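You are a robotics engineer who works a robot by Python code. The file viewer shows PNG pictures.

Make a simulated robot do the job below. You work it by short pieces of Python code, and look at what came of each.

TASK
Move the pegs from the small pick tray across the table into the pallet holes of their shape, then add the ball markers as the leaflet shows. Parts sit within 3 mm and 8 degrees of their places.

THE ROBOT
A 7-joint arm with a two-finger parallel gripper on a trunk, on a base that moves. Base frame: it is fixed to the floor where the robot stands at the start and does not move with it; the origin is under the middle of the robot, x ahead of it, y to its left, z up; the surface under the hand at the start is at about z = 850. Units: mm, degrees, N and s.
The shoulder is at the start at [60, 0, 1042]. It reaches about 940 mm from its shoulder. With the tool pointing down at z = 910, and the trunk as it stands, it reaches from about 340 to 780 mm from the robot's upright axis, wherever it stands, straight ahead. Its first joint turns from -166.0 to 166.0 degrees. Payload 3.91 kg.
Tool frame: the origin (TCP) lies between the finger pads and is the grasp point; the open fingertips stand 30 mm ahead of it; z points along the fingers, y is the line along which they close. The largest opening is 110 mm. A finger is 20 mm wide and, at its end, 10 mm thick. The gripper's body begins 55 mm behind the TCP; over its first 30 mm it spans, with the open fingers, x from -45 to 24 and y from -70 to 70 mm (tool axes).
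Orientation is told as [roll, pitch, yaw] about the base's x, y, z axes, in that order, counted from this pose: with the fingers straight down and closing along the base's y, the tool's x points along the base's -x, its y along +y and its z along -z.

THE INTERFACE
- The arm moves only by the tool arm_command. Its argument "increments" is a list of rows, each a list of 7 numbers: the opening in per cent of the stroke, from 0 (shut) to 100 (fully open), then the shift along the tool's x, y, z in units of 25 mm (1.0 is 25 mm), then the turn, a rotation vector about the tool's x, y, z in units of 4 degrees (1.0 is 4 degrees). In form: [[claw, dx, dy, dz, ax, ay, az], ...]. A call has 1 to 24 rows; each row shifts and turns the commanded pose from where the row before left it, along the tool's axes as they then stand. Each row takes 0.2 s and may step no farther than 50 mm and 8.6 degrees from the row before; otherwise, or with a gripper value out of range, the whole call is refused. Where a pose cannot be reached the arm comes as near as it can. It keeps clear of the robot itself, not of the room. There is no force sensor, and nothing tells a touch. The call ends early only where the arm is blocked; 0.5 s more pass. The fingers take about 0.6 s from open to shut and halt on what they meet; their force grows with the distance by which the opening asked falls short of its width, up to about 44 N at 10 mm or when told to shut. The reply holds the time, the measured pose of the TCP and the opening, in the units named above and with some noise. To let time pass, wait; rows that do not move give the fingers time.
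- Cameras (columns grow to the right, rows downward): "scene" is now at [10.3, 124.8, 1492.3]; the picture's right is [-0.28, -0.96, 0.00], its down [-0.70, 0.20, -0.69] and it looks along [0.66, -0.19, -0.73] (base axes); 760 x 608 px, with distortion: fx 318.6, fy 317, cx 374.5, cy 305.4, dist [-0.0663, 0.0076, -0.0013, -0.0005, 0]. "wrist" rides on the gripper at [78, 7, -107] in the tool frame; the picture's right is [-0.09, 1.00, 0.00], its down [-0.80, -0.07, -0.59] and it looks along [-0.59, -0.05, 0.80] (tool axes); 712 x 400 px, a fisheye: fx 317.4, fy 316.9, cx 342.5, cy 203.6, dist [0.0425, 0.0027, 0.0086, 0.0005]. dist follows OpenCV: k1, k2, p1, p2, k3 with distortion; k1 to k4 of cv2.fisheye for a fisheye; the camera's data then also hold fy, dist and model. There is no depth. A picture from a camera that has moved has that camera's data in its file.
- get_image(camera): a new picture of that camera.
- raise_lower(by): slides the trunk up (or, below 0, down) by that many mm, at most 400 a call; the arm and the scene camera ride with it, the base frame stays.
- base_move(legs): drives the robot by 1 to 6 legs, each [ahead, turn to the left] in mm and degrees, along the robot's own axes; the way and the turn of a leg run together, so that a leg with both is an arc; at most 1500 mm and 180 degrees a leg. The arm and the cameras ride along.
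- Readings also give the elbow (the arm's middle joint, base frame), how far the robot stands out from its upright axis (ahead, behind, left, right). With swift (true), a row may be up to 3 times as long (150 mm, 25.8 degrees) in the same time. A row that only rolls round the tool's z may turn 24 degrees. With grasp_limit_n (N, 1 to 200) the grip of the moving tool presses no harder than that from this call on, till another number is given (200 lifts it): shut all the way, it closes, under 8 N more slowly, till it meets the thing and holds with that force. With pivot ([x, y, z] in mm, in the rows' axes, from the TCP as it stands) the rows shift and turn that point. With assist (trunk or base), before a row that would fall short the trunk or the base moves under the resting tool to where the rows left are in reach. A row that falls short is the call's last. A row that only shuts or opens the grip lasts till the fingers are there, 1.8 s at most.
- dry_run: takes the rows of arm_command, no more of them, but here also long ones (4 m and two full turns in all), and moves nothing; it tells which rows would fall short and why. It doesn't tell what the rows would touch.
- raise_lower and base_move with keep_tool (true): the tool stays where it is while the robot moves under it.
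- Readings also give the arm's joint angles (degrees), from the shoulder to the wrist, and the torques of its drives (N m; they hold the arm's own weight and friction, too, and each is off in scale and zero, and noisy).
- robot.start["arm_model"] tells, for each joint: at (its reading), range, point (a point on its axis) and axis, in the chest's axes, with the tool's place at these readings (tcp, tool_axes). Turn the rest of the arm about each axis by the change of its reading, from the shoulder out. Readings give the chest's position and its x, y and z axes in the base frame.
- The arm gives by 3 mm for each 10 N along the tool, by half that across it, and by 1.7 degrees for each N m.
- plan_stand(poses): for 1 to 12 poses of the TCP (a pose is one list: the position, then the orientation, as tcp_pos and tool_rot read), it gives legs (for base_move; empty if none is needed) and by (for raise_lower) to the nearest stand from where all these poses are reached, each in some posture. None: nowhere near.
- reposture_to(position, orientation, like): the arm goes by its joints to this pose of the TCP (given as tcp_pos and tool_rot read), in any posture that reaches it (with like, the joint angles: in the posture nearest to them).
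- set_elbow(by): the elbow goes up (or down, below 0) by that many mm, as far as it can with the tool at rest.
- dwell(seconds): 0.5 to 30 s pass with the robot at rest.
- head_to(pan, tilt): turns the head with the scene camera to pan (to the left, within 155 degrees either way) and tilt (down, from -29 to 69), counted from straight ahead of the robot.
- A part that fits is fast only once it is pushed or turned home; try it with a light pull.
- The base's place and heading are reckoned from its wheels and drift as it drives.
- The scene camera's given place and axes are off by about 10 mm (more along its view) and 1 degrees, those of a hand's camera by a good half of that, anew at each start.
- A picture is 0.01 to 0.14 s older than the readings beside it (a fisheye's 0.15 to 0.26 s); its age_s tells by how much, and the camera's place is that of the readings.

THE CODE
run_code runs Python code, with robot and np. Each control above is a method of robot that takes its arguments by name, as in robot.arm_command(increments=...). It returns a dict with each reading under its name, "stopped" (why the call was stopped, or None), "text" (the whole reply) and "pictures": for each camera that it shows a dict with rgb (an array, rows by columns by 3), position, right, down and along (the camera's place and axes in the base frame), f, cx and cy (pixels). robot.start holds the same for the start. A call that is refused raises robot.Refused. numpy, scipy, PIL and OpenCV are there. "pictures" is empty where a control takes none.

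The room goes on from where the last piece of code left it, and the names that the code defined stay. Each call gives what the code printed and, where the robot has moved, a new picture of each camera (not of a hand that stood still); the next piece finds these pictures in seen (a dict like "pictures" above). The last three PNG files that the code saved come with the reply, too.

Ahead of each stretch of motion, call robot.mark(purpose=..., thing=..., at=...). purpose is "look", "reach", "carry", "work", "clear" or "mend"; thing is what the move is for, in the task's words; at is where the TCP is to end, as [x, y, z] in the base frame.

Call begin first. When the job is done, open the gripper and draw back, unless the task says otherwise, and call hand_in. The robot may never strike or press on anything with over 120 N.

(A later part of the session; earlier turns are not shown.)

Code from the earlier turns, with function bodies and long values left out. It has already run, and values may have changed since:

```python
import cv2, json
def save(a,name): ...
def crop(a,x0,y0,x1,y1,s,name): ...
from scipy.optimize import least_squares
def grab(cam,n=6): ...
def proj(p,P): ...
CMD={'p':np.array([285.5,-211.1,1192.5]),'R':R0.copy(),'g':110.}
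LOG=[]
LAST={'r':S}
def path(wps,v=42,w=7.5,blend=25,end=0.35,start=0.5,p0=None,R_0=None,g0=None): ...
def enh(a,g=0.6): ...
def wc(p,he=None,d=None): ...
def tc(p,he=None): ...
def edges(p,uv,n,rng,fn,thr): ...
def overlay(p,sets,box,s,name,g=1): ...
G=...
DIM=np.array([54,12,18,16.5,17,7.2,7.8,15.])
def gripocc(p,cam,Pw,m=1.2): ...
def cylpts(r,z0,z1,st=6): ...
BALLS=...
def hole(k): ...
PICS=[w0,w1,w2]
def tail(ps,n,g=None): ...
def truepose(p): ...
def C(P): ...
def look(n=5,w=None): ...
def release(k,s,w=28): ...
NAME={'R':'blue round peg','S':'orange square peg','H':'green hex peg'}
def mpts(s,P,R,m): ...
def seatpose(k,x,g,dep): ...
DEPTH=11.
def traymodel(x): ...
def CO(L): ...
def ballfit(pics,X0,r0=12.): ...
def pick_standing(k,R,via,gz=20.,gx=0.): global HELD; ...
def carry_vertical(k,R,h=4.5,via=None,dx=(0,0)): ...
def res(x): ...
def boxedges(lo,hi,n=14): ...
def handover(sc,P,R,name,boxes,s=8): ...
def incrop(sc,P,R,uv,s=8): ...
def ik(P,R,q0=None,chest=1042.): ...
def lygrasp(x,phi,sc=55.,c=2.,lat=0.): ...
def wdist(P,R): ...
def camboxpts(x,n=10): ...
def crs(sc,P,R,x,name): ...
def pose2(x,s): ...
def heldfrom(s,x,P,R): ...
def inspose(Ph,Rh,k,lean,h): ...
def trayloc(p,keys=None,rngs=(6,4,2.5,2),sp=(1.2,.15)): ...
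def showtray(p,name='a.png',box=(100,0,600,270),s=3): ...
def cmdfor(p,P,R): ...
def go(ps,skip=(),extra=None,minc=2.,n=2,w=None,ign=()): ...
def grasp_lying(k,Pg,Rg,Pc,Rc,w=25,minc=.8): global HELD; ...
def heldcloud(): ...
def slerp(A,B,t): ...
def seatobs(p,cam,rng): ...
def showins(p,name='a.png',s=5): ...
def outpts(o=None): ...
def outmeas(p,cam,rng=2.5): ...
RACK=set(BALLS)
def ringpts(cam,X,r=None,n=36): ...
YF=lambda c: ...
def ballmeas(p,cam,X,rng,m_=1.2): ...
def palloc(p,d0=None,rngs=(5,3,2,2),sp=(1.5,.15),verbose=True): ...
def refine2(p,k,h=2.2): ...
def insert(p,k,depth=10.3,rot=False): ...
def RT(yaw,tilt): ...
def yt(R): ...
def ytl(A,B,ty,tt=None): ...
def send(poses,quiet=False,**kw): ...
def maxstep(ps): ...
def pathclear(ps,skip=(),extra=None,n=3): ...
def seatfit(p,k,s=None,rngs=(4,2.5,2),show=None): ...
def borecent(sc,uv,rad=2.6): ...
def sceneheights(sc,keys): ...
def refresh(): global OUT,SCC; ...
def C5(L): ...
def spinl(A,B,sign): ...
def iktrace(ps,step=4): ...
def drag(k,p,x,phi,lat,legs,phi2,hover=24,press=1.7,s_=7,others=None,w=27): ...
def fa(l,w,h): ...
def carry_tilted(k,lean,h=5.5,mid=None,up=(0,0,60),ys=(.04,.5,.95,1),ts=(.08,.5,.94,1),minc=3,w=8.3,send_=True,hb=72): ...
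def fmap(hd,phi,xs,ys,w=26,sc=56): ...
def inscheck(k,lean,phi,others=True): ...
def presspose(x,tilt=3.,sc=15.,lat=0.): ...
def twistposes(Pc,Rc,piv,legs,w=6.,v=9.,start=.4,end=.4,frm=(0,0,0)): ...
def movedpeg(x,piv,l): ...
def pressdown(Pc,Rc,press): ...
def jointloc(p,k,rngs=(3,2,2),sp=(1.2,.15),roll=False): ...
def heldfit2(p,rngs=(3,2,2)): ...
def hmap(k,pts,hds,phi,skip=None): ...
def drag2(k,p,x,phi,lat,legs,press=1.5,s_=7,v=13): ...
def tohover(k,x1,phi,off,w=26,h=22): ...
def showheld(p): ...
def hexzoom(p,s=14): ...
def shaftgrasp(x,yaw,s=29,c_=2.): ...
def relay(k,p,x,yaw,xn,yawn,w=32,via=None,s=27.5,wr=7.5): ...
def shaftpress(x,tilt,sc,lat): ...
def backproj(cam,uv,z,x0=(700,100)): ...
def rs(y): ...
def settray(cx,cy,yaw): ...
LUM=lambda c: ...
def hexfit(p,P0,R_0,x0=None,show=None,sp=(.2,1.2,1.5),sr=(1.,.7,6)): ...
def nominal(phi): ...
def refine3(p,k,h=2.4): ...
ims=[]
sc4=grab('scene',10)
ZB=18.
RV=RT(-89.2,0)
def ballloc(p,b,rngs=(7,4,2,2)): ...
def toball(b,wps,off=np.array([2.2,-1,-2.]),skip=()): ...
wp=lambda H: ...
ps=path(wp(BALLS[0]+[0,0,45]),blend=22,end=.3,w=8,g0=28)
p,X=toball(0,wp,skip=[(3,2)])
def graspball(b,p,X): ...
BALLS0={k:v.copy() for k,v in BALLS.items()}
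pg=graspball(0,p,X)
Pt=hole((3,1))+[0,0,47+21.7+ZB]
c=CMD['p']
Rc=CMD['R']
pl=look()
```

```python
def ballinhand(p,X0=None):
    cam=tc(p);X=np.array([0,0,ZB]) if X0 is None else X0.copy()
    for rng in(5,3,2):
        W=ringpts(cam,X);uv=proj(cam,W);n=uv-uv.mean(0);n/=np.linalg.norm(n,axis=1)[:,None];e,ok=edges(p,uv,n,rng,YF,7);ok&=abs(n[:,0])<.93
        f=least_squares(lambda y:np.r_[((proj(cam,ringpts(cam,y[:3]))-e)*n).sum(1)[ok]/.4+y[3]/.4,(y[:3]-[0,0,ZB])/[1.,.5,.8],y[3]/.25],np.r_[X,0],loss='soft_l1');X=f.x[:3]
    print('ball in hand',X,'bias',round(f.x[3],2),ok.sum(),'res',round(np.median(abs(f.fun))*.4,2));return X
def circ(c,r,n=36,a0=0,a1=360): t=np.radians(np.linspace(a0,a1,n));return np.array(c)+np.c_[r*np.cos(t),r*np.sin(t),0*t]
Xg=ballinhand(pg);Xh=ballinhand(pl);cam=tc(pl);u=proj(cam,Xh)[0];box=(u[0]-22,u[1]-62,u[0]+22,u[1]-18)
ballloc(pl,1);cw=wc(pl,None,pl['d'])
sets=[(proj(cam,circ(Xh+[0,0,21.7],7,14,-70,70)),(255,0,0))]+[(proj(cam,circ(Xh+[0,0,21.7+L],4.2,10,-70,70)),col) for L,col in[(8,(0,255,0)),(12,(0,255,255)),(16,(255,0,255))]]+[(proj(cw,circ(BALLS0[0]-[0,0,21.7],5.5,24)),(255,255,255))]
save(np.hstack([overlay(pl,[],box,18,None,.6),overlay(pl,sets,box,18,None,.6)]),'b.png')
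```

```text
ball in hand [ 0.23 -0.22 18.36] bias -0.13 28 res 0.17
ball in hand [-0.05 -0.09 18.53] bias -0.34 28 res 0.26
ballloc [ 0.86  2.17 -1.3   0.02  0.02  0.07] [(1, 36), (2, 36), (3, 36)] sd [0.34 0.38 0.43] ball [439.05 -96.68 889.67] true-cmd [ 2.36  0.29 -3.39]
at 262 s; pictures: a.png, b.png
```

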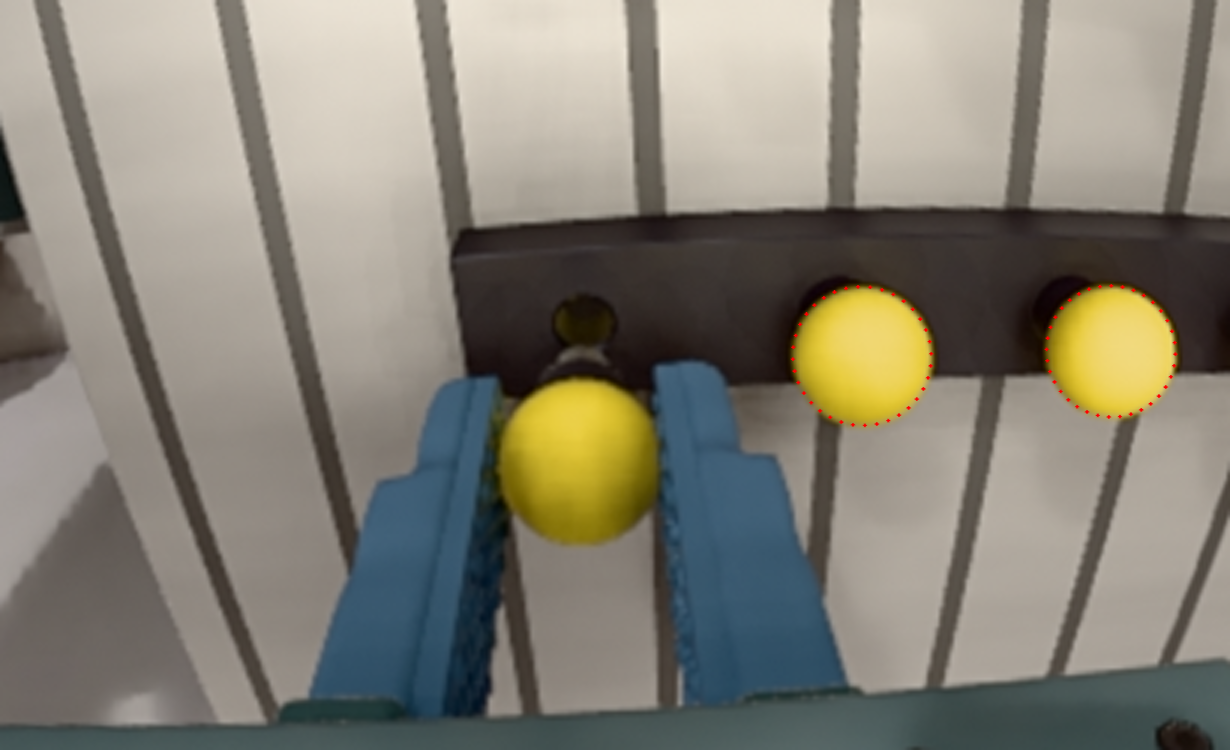

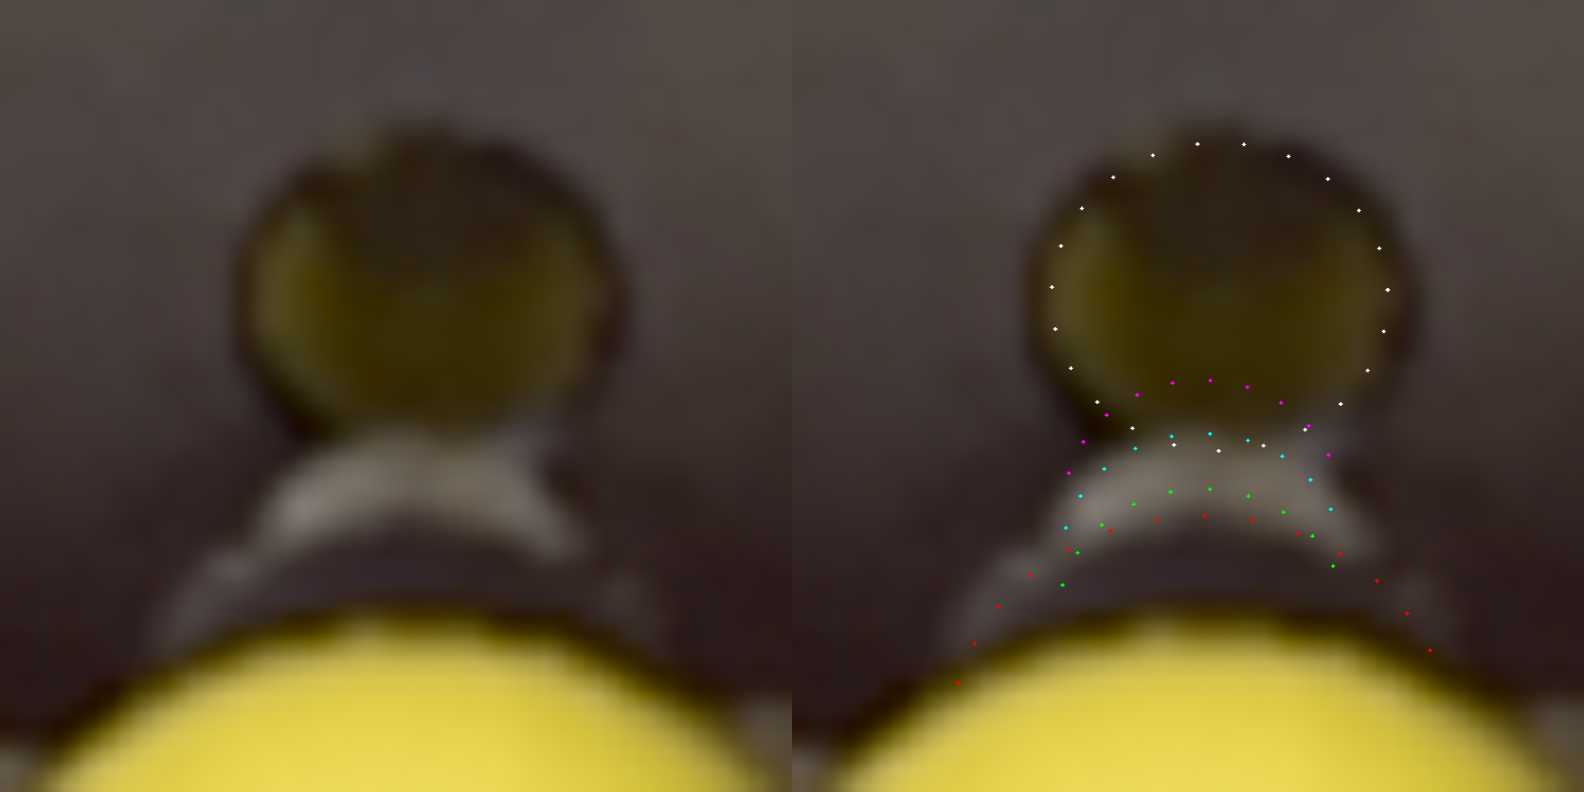

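```python
ZT=G[2]+DIM[0]-DEPTH;LS=10.6;LC=21.7;print(ZT)
def topfit(p,k,Xh,x0=None,rngs=(6,3,2),show=True):
    cam=wc(p,None,p['d']);x=np.r_[hole(k)[:2] if x0 is None else x0[:2],5.1,8.67];Pt,Rt=truepose(p);t=np.arange(40)*np.pi/20;U=np.c_[np.cos(t),np.sin(t),0*t]
    def pts(x,i): return np.r_[x[:2],ZT]+U*x[2+i]
    occ=[(Pt+Rt@Xh,12.6)]+[(Pt+Rt@(Xh+[0,0,z]),7.1) for z in(14,18,LC)]+[(Pt+Rt@(Xh+[0,0,LC+z]),4.9) for z in(3,6,LS-1)]
    def vis(W):
        v=W-cam['position'];v/=np.linalg.norm(v,axis=1)[:,None];ok=~gripocc(p,cam,W,1.)
        for c_,r_ in occ: w=c_-cam['position'];ok&=np.linalg.norm(w-np.outer(v@w,np.ones(3))*v,axis=1)>r_+.7
        return ok
    tow=(cam['position']-np.r_[x[:2],ZT])[:2];tow/=np.linalg.norm(tow);near=U[:,:2]@tow
    SAT=lambda c:-(c.max(-1)-c.min(-1))
    for rng in rngs:
        ob=[]
        for i,fn,thr,sel in[(0,LUM,12,near>-2),(1,lambda c:-LUM(c),8,near>.55),(1,SAT,12,near<.1)]:
            W=pts(x,i);uv=proj(cam,W);n=uv-uv.mean(0);n/=np.linalg.norm(n,axis=1)[:,None];e,ok=edges(p,uv,n,rng if i==0 else min(rng,3),fn,thr);ok&=vis(W)&sel
            if i==1 and rng>3: ok&=False
            ob.append((i,e,n,ok))
        f=least_squares(lambda y:np.concatenate([((proj(cam,pts(y,i))-e)*n).sum(1)[ok]/(.35 if i==0 else .5) for i,e,n,ok in ob]+[(y[2:]-[RBORE,8.67])/[SBORE,.15]]),x,loss='soft_l1');x=f.x
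    tip=Pt+Rt@(Xh+[0,0,LC+LS]);T=np.r_[x[:2],ZT];er=tip-T
    print('top - hole',x[:2]-hole(k)[:2],'radii',x[2:],'n',[int(o[3].sum()) for o in ob],'res',round(np.median(abs(f.fun))*.4,2),'| tip - top',er,'stem tilt',np.degrees(np.cross([0,0,-1.],Rt[:,2]))[:2])
    if show:
        u=proj(cam,T)[0];box=(u[0]-30,u[1]-28,u[0]+30,u[1]+40)
        save(np.hstack([overlay(p,[],box,12,None,.8),overlay(p,[(proj(cam,pts(x,0)),(255,255,255)),(proj(cam,pts(x,1)),(255,255,255)),(np.vstack([o[1][o[3]] for o in ob]),(255,0,0)),(proj(tc(p),circ(Xh+[0,0,LC+LS],4.7,12,-80,80)),(0,255,255))],box,12,None,.8)]),'b.png')
    return T,er
RBORE,SBORE=5.1,.5
def ballcloud(Xh): return np.vstack([cylpts(4.8,LC,LC+LS+3,4),cylpts(7,10,LC,3),cylpts(12.4,-6,6,3)])+Xh
def carryball(k,Xh,off,h=14,zm=992,first=None):
    c=CMD['p'];Rc=CMD['R'];Pt=np.r_[hole(k)[:2],ZT+h]-RV@(Xh+[0,0,LC+LS]);H=Pt-off;d=(H-c)[:2];d/=np.linalg.norm(d)
    wp=([] if first is None else [(c+[0,0,first],Rc,0,14)])+[(np.r_[c[:2]+d*22,zm],Rc,0),(np.r_[H[:2]-d*30,zm+3],Rc,0),(H,Rc,0,22)]
    ps=path(wp,v=38,blend=22,end=.3);go(ps,extra=ballcloud(Xh),w=24,ign=('rack',));p=look();palloc(p,rngs=(7,4,2.5,2));Xh=ballinhand(p,Xh);T,er=topfit(p,k,Xh);return p,Xh,T,er
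p,Xh,T,er=carryball((3,1),Xh,np.array([2.4,-.5,-3.]))
```

```text
916.4455106017963
9 [(14.0, '(3, 1)', 'held', 8), (23.3, '(3, 2)', 'held', 6), (23.4, '(3, 3)', 'held', 4), (37.4, '(2, 1)', 'held', 8), (37.7, 'ball1', 'held', 0)]
t 264.2 cmd [389.73 129.54 984.28] [-89.42  -0.32] meas [389.6, 130.0, 982.5] [0.0, -0.2, -89.2] w 22.8 q [-81.3, 15.9, -66.6, 129.0, 20.1, 46.5, 90.5] chest [0.2, 0.1, 1040.8]
off [ 0.17  0.74 -1.75] [0.09 0.12 0.21]
palloc [ 0.51 -0.57 -1.62 -0.18 -0.07  0.07] n 0 35 balls 0 [((0, 3), 21, [-0.1, -0.1]), ((0, 0), 49, [-0.1, -0.2]), ((1, 1), 44, [-0.2, 0.0]), ((2, 2), 20, [-0.2, 0.0]), ((3, 0), 31, [-0.0, -0.5]), ((3, 3), 18, [-0.1, -0.1]), ((1, 2), 52, [-0.1, 0.0]), ((0, 1), 51, [0.3, 0.0]), ((3, 1), 40, [-0.0, -0.1]), ((2, 0), 32, [0.1, -0.1]), ((1, 3), 20, [0.0, -0.1]), ((2, 1), 45, [0.1, -0.0]), ((1, 0), 36, [-0.2, -0.2]), ((0, 2), 53, [-0.0, 0.0]), ((3, 2), 27, [-0.1, 0.3])] sd [0.25 0.28 0.34] true-cmd [ 0.68  0.18 -3.38]
ball in hand [-0.18  0.02 18.57] bias -0.52 28 res 0.37
top - hole [-0.22 -0.16] radii [5.37 8.67] n [25, 3, 10] res 0.18 | tip - top [-1.41  0.35 13.59] stem tilt [-0.41  0.03]
at 264 s; pictures: scene, wrist, b.png
```

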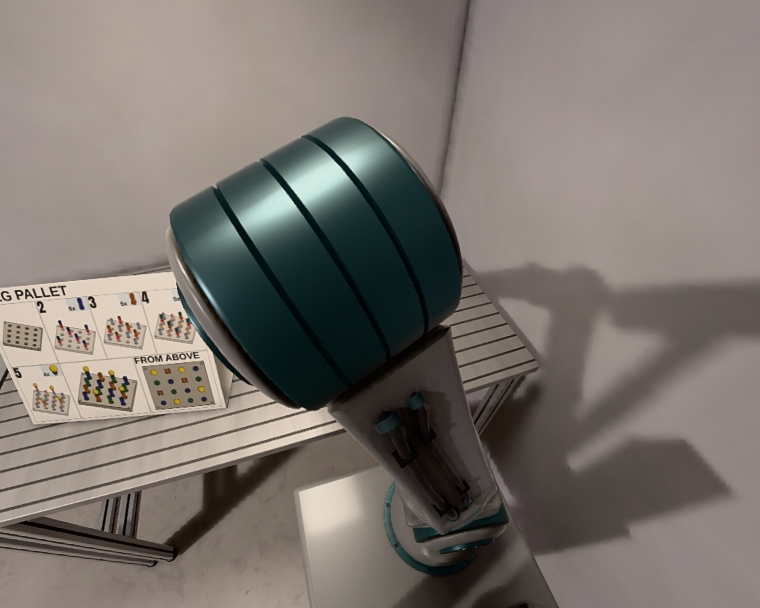

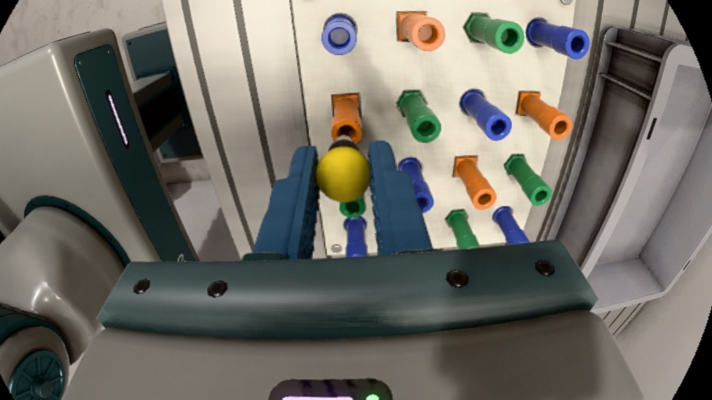

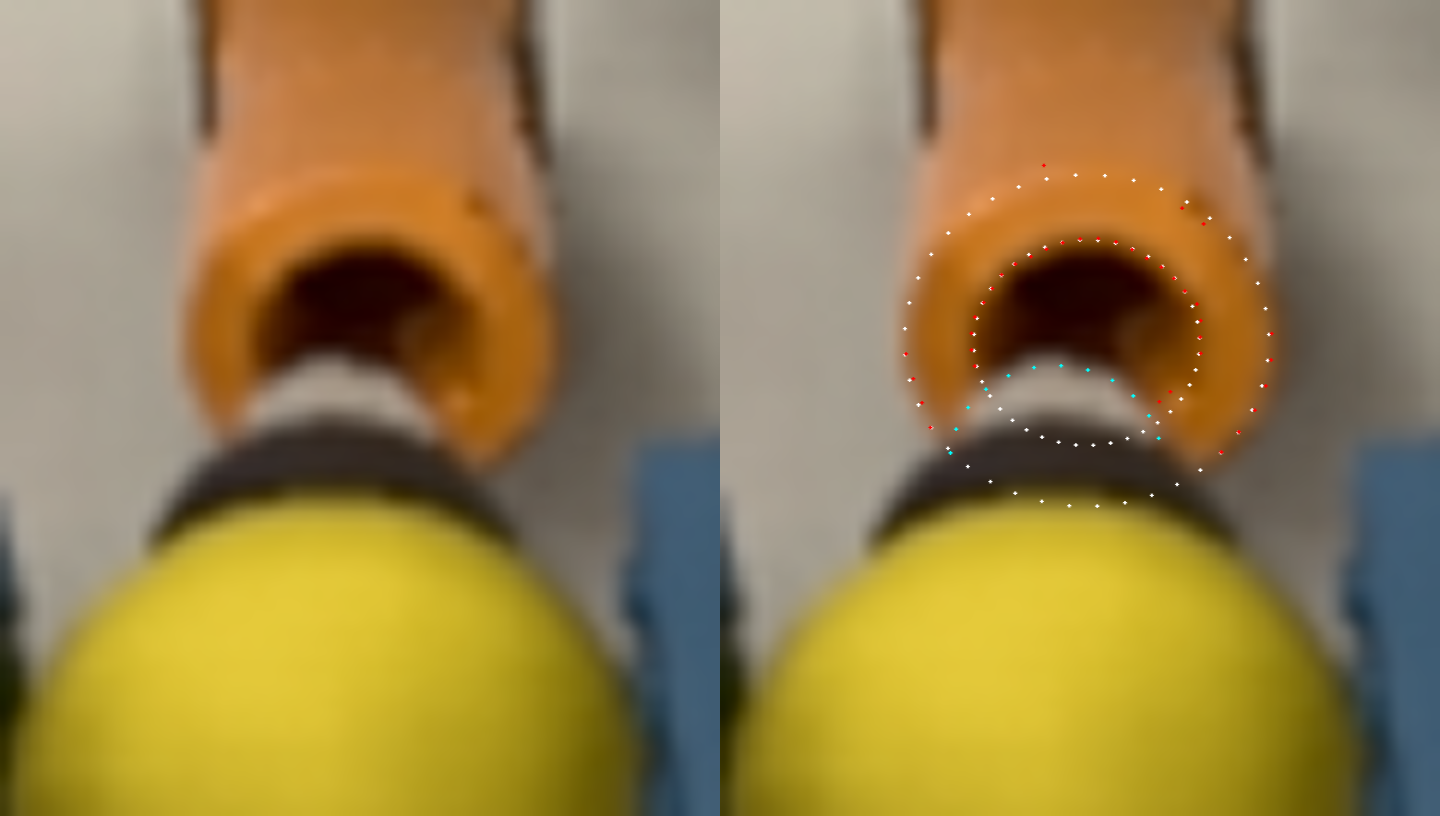

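```python
RBORE,SBORE=5.35,.12;LS=11.2
def ballerr(p,Xh,T): Pt,Rt=truepose(p);return Pt+Rt@(Xh+[0,0,LC+LS])-T
def ballrefine(p,k,Xh,T,h=3.):
    er=ballerr(p,Xh,T);P1=p['cp']-er+[0,0,h];c=CMD['p']
    send(tail([(np.r_[P1[:2],P1[2]+(c[2]-P1[2])*.35],CMD['R'],0),(P1,CMD['R'],0)],2));q=look();palloc(q,p['d'],rngs=(4,2,2),verbose=False);T2,er=topfit(q,k,Xh,T,rngs=(3,2,2));return q,T2,er
p,T,er=ballrefine(p,(3,1),Xh,T)
```

```text
t 265.1 cmd [391.14 129.19 974.29] [-89.42  -0.32] meas [391.6, 129.8, 971.7] [0.0, -0.2, -89.2] w 22.8 q [-78.9, 17.4, -64.7, 129.4, 22.2, 45.3, 88.4] chest [0.2, 0.2, 1040.8]
off [-0.08 -1.32 -1.87] [0.09 0.1  0.23]
top - hole [-0.29  0.01] radii [5.35 8.68] n [20, 2, 9] res 0.16 | tip - top [ 0.61 -0.56  4.22] stem tilt [-0.34  0.02]
at 265 s; pictures: scene, wrist, b.png
```

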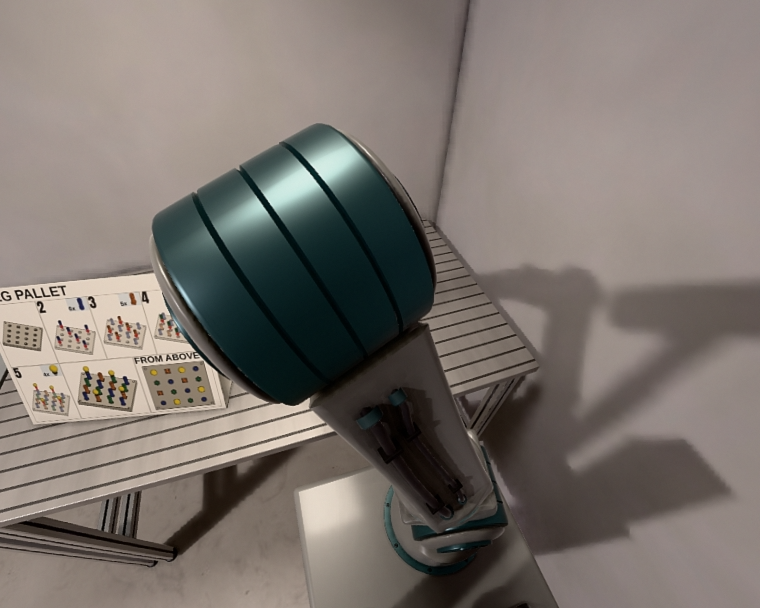

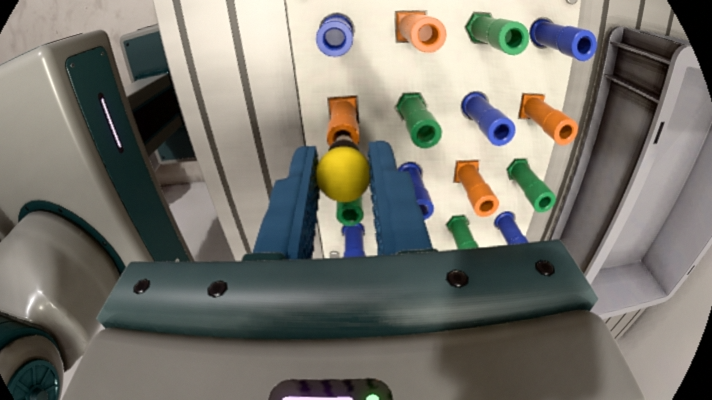

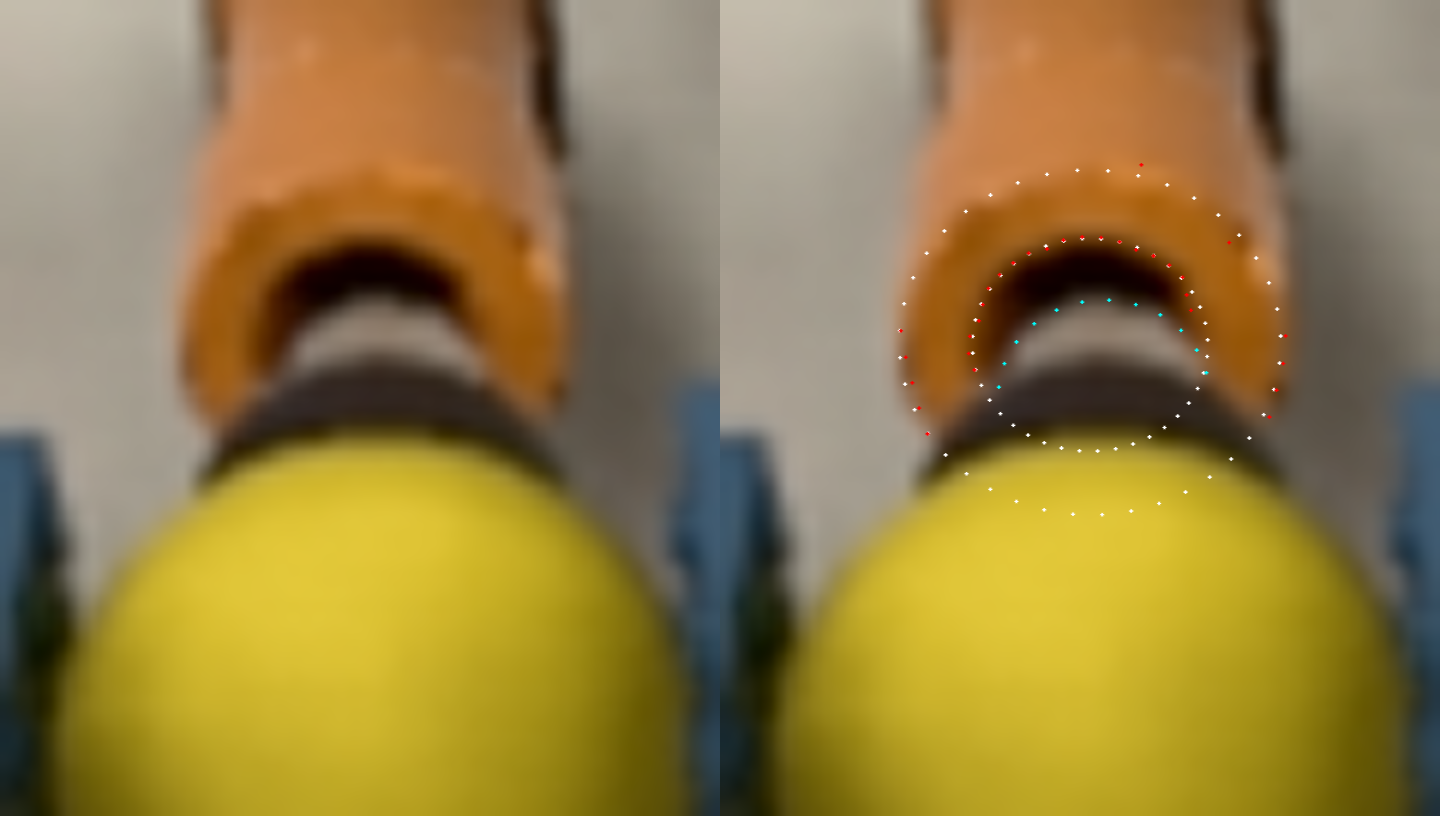

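```python
def ballview(p,Xh,name='a.png'):
    u=proj(tc(p),Xh)[0];return overlay(p,[],(u[0]-45,u[1]-90,u[0]+45,u[1]+10),8,name,.8)
def ballinsert(p,k,Xh,T,extra=1.,gain=.8):
    er=ballerr(p,Xh,T);P1=p['cp']-np.r_[er[:2]*gain,er[2]];Rc=CMD['R']
    r=send(tail([(P1+[0,0,z],Rc,0) for z in(2.,-1.5,-6.5,-LS-extra)],2));q=look();palloc(q,p['d'],sp=(2,.15),verbose=False);X2=ballinhand(q,Xh);e=ballerr(q,X2,T);print('tip - top',e,'torques',r['joint torques']);ballview(q,Xh);return q,e
t0=LAST['r']['joint torques'];print(t0)
q,e=ballinsert(p,(3,1),Xh,T)
```

```text
[-0.3, -8.88, -2.52, -6.52, -0.09, -0.03, 0.02]
t 266.4 cmd [390.66 129.64 957.87] [-89.42  -0.32] meas [391.4, 129.3, 956.6] [-0.1, -0.2, -89.1] w 22.8 q [-75.8, 19.5, -61.8, 130.3, 25.2, 43.3, 85.6] chest [0.0, 0.0, 1040.8]
off [ 1.03 -1.65 -0.75] [0.1  0.12 0.28]
ball in hand [-0.13 -0.04 18.6 ] bias -0.56 28 res 0.3
tip - top [  0.67  -0.09 -12.17] torques [-0.46, -8.83, -2.37, -5.27, -0.02, -0.26, -0.01]
at 266 s; pictures: scene, wrist, a.png
```

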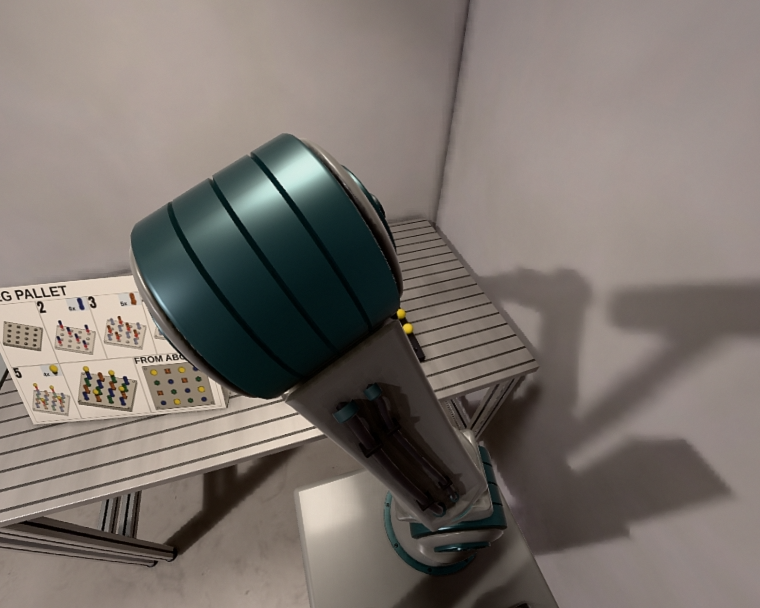

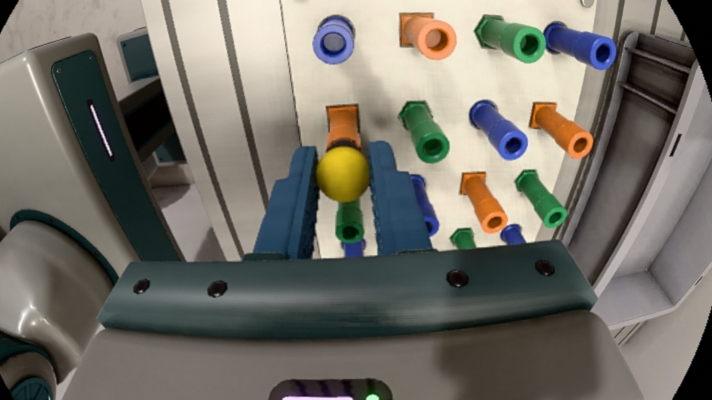

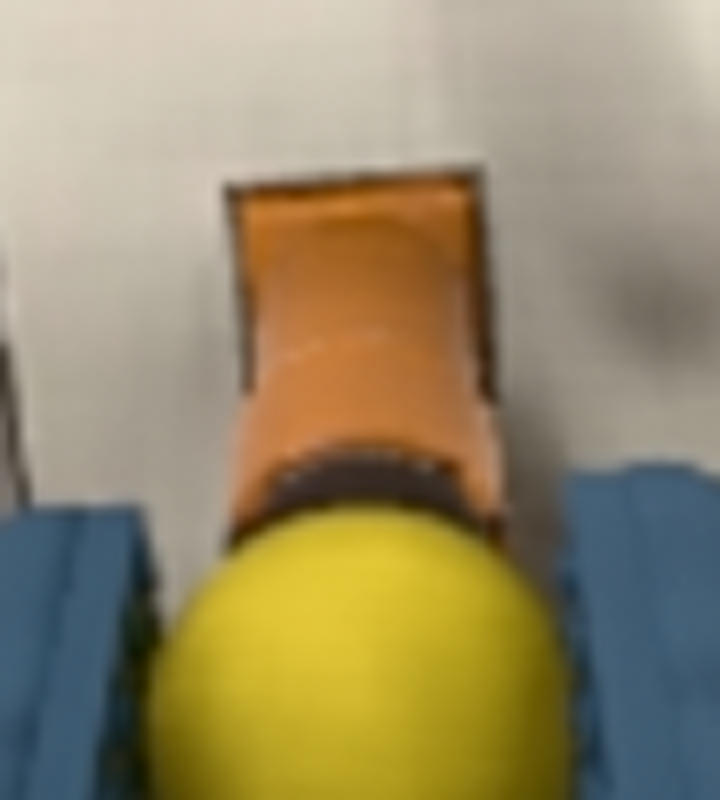

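```python
robot.mark(purpose='work',thing='press the ball marker home in its peg',at=(CMD['p']+[0,0,-4]).tolist())
cseat=CMD['p'].copy();Rc=CMD['R']
r=send(tail([(cseat-[0,0,z],Rc,0) for z in(3,6,8.5)],2));q2=look();palloc(q2,q['d'],sp=(2,.15),verbose=False);X2=ballinhand(q2,Xh);print('tip - top',ballerr(q2,X2,T),'torques',r['joint torques'])
save(np.hstack([ballview(q,Xh,None),ballview(q2,Xh,None)]),'a.png')
```

```text
t 267.5 cmd [390.66 129.64 949.37] [-89.42  -0.32] meas [391.8, 129.0, 956.1] [0.0, 0.0, -89.2] w 22.8 q [-75.3, 19.7, -61.4, 130.2, 25.7, 43.0, 85.2] chest [-1.2, -0.3, 1041.6]
off [ 0.72 -2.46  7.13] [ 0.25 -0.04  0.2 ]
ball in hand [-0.18 -0.03 18.56] bias -0.52 28 res 0.29
tip - top [  1.16  -0.19 -12.65] torques [-0.12, -4.02, -0.41, -0.04, -0.05, -0.38, 0.0]
at 268 s; pictures: scene, wrist, a.png
```

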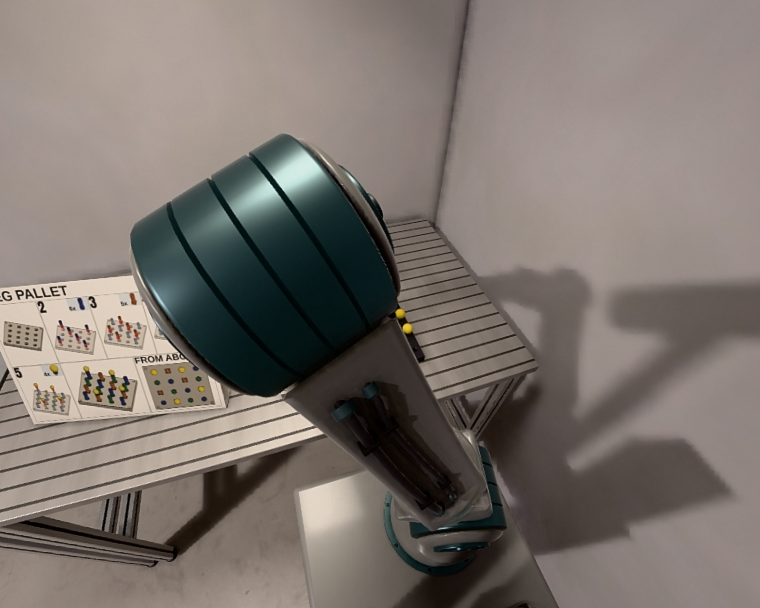

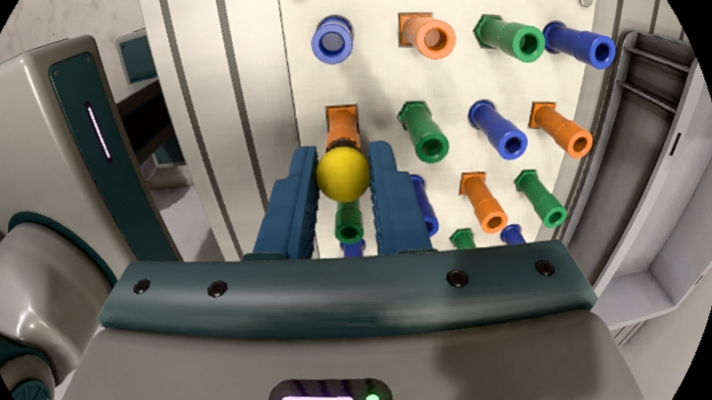

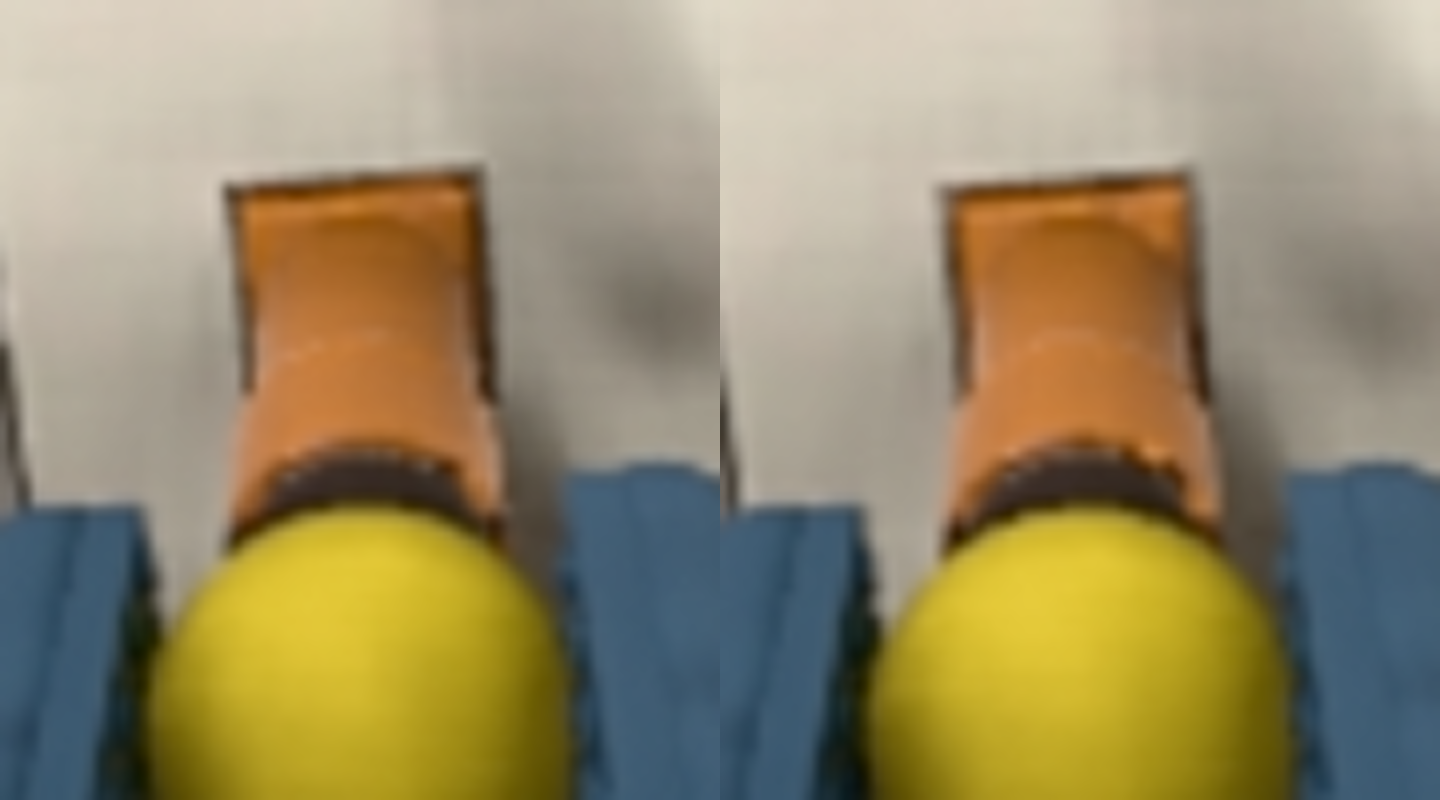

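```python
r=send(tail([(cseat+[0,0,z],Rc,0) for z in(-2,3,4.5)],2));q3=look();palloc(q3,q['d'],sp=(2,.15),verbose=False);X2=ballinhand(q3,Xh);print('tip - top',ballerr(q3,X2,T),'torques',r['joint torques'])
save(np.hstack([ballview(q2,Xh,None),ballview(q3,Xh,None)]),'a.png')
```

```text
t 268.6 cmd [390.66 129.64 962.37] [-89.42  -0.32] meas [391.9, 130.8, 961.0] [-0.1, -0.1, -89.2] w 22.8 q [-76.6, 18.8, -62.4, 130.0, 24.2, 43.8, 86.6] chest [-0.9, -1.1, 1041.1]
off [ 1.23 -1.68 -0.46] [0.03 0.11 0.34]
ball in hand [-0.18 -0.04 18.56] bias -0.53 28 res 0.34
tip - top [ 1.22  0.28 -7.48] torques [0.15, -8.56, -2.28, -6.33, 0.0, -0.05, -0.08]
at 269 s; pictures: scene, wrist, a.png
```

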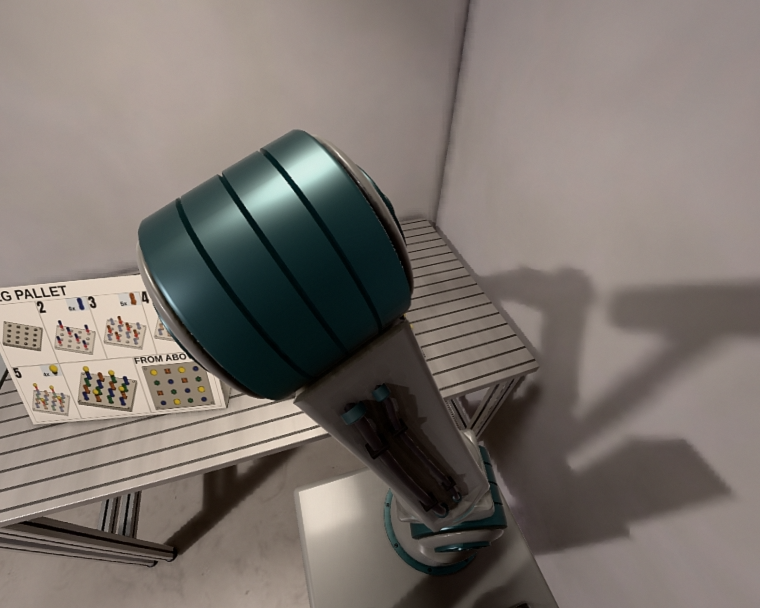

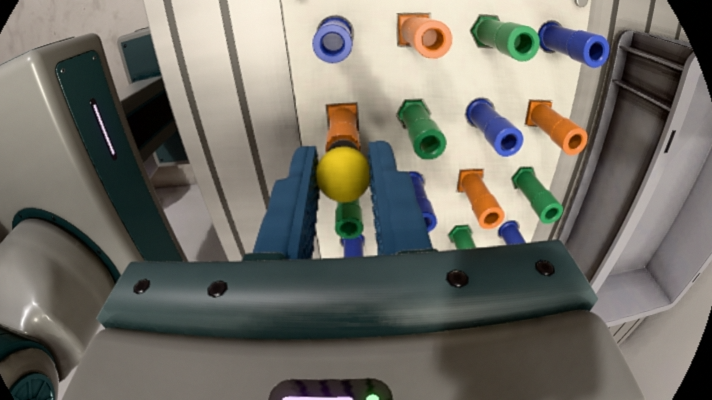

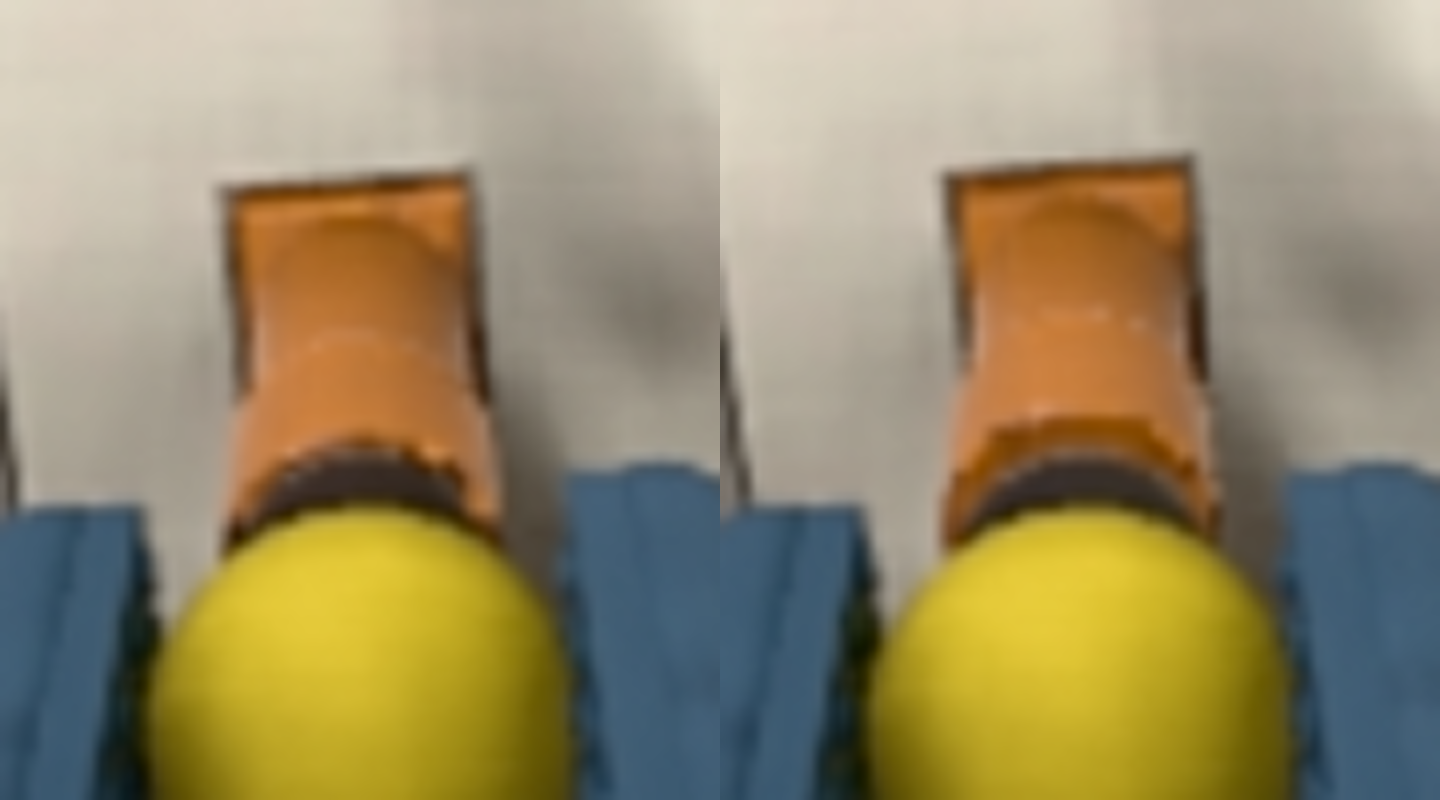

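```python
for i,l in enumerate(LOG[:26]):
    r=l['r'];print(i,r['time_s'],l['cp'].round(1),(np.array(r['tcp_pos'])-l['cp']).round(1),r['gripper_width'],r['joint torques'])
print()
for l in LOG[-5:]:
    r=l['r'];print(r['time_s'],l['cp'].round(1),(np.array(r['tcp_pos'])-l['cp']).round(1),r['gripper_width'],r['joint torques'])
print(robot.start['text'][:1500])
```

```text
0 2.9 [450. 100. 985.] [ 0.2 -0.9 -1.3] 110.1 [0.21, -13.29, -0.14, -6.71, 0.05, -0.04, -0.09]
1 5.0 [712.3  73.  982.1] [-0.1 -0.4 -2.4] 110.1 [-0.25, -26.34, -0.7, -8.21, 0.0, 0.18, -0.03]
2 6.2 [723.3 105.4 958. ] [ 0.3 -0.5  0.2] 30.1 [0.49, -25.85, -1.01, -8.1, 0.0, -0.01, -0.09]
3 9.0 [719.1 107.6 922.3] [ 0.7 -0.2 -1.1] 16.9 [-0.14, -24.87, -1.01, -8.45, -0.04, 0.13, 0.01]
4 11.7 [534.2  22.4 942.4] [-0.2 -0.6 -0.9] 16.5 [-0.51, -17.36, -0.59, -6.74, -0.02, -0.03, 0.0]
5 12.6 [531.3  23.8 937.5] [ 0.5  0.8 -0.8] 16.5 [0.02, -17.22, -0.75, -7.01, -0.06, 0.14, -0.02]
6 14.1 [531.6  23.8 926.8] [ 0.5 -0.8 -0.3] 16.5 [-0.38, -16.63, -0.92, -7.05, -0.1, -0.02, -0.01]
7 15.2 [531.3  23.8 921.3] [0.  1.3 1.5] 16.5 [-0.09, -15.46, -0.37, -5.21, 0.04, 0.25, -0.04]
8 16.3 [531.   23.8 916.8] [0.1 1.4 5.9] 16.5 [-0.28, -10.75, 0.03, -2.77, 0.08, 0.23, -0.02]
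9 17.6 [531.   23.8 925.3] [-0.7  1.  -0.5] 16.5 [-0.6, -17.28, -0.2, -5.86, 0.13, 0.66, -0.03]
10 18.3 [531.   23.8 927.8] [ 0.9  0.6 -0.6] 16.5 [-0.27, -17.39, -0.54, -6.32, 0.03, 0.16, -0.03]
11 20.6 [531.   23.8 911.3] [-0.3 -0.4 11.2] 16.7 [0.65, -4.16, -0.22, 1.31, -0.17, 0.21, -0.07]
12 21.9 [531.   23.8 926.8] [ 0.5  0.9 -0.3] 16.7 [0.1, -17.09, -0.61, -5.57, 0.0, 0.68, -0.08]
13 22.7 [531.5  23.8 922.8] [ 0.3 -0.5 -1.1] 16.7 [0.15, -15.44, -0.48, -6.18, 0.05, 0.08, -0.04]
14 23.3 [531.5  23.8 922.8] [ 0.7  1.  -3. ] 28.9 [0.34, -17.08, -0.82, -6.64, 0.01, 0.04, -0.05]
15 27.2 [693.9 138.  923. ] [-0.1 -0.4 -0.8] 17.3 [-0.02, -24.43, 0.01, -8.12, -0.04, 0.01, -0.04]
16 29.9 [529.9 186.3 940.4] [ 0.6 -0.1  1.1] 17.3 [-0.47, -18.82, 0.33, -6.88, -0.01, 0.04, 0.01]
17 31.3 [530.  186.6 921.2] [-0.1 -0.2  2.4] 17.3 [-0.26, -15.82, 0.03, -6.13, -0.07, 0.0, 0.03]
18 31.9 [530.  186.6 921.2] [-0.7 -0.7 -1. ] 28.2 [0.29, -18.96, 0.28, -6.8, 0.0, -0.01, -0.09]
19 35.8 [713.9 198.  923. ] [-0.2 -0.3 -2.3] 16.7 [-0.2, -25.74, 1.14, -8.35, -0.03, 0.01, -0.03]
20 38.9 [484.3 131.4 939.6] [-0.9  0.5  1.3] 16.7 [-0.25, -15.61, 0.61, -6.53, -0.1, -0.01, -0.01]
21 40.2 [482.1 131.2 921.1] [-0.5 -0.5  2.1] 16.7 [1.5, -12.95, -0.33, -5.01, -0.24, 0.31, -0.08]
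22 40.8 [482.1 131.2 921.1] [ 0.5 -1.3 -0.9] 27.7 [-0.43, -15.69, 0.28, -6.62, -0.15, 0.11, 0.0]
23 44.6 [687.1 107.4 922.9] [-2.  -0.7 -2. ] 16.9 [0.49, -23.6, 0.19, -8.01, 0.0, -0.01, -0.09]
24 47.8 [437.2  76.1 940.8] [-0.3  0.4  1. ] 16.9 [-0.14, -13.73, -0.09, -6.67, -0.06, 0.11, 0.02]
25 49.3 [438.2  75.7 922.2] [1.4 1.  0.1] 16.9 [0.81, -12.55, -0.34, -4.74, -0.14, 0.1, -0.03]

264.2 [389.7 129.5 984.3] [-0.1  0.5 -1.8] 22.8 [0.25, -8.23, -2.34, -6.69, -0.01, 0.03, -0.07]
265.1 [391.1 129.2 974.3] [ 0.5  0.6 -2.6] 22.8 [-0.3, -8.88, -2.52, -6.52, -0.09, -0.03, 0.02]
266.4 [390.7 129.6 957.9] [ 0.7 -0.3 -1.3] 22.8 [-0.46, -8.83, -2.37, -5.27, -0.02, -0.26, -0.01]
267.5 [390.7 129.6 949.4] [ 1.1 -0.6  6.7] 22.8 [-0.12, -4.02, -0.41, -0.04, -0.05, -0.38, 0.0]
268.6 [390.7 129.6 962.4] [ 1.2  1.2 -1.4] 22.8 [0.15, -8.56, -2.28, -6.33, 0.0, -0.05, -0.08]
time_s: 0.0
tcp_pos: [284.6, -209.6, 1191.5]
tool_rot: [0.0, 0.0, 0.0]
gripper_width: 110.1
joint angles: [-3.8, -16.1, -36.8, 112.1, -9.7, 81.0, -30.4]
joint torques: [0.05, -2.4, 1.53, -8.39, -0.04, 0.05, -0.04]
elbow: [-14.3, -27.9, 1415.8]
trunk travel left (down, up): [-487.0, 123.0]
robot x, y, heading: [-1.1, -2.2, -0.0]
stands out: [339.0, 250.0, 258.0, 281.0]
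chest position: [-0.0, 0.6, 1042.2]
chest axes: [[1.0, 0.0, 0.0], [0.0, 1.0, 0.0], [0.0, 0.0, 1.0]]
head pan, tilt: [-16.2, 46.6]
at 269 s; pictures: none, as the robot has not moved
```

```python
b=cseat+[-.9,0,0]
send([(b+[0,0,z],Rc,0) for z in(9,14,14)],quiet=True)
r=send(tail([(b+[0,0,z],Rc,0) for z in(11,6,0,-6,-11,-13.5)],2));q4=look();palloc(q4,q['d'],sp=(2,.15),verbose=False);X2=ballinhand(q4,Xh);print('pressed: tip - top',ballerr(q4,X2,T),'torques',r['joint torques'])
r=send(tail([(b+[0,0,z],Rc,0) for z in(-6,-1,.8,1.8)],2));q5=look();palloc(q5,q['d'],sp=(2,.15),verbose=False);X2=ballinhand(q5,Xh);print('light pull: tip - top',ballerr(q5,X2,T),'torques',r['joint torques'])
save(np.hstack([ballview(q4,Xh,None),ballview(q5,Xh,None)]),'a.png')
```

```text
t 271.2 cmd [389.76 129.64 944.37] [-89.42  -0.32] meas [391.9, 129.7, 953.6] [0.3, 0.1, -89.2] w 23.0 q [-74.8, 19.7, -60.7, 130.6, 25.9, 42.2, 85.2] chest [-2.2, -0.3, 1041.4]
off [ 1.29 -0.92  8.91] [ 0.32 -0.21  0.16]
ball in hand [-1.08 -0.09 18.09] bias -0.21 28 res 0.32
pressed: tip - top [  1.05  -1.08 -14.34] torques [-0.25, -1.48, 0.58, 2.41, -0.1, -0.06, 0.01]
t 272.5 cmd [389.76 129.64 959.67] [-89.42  -0.32] meas [391.1, 130.1, 957.9] [-0.1, -0.2, -89.2] w 23.1 q [-75.9, 18.9, -61.7, 130.4, 24.4, 43.2, 86.4] chest [0.9, 0.6, 1041.2]
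off [ 1.31 -2.05 -0.98] [0.04 0.02 0.21]
ball in hand [-1.37 -0.18 17.91] bias -0.11 28 res 0.26
light pull: tip - top [  0.1   -1.66 -10.05] torques [-0.16, -9.13, -2.56, -6.48, -0.07, 0.06, -0.04]
at 273 s; pictures: scene, wrist, a.png
```

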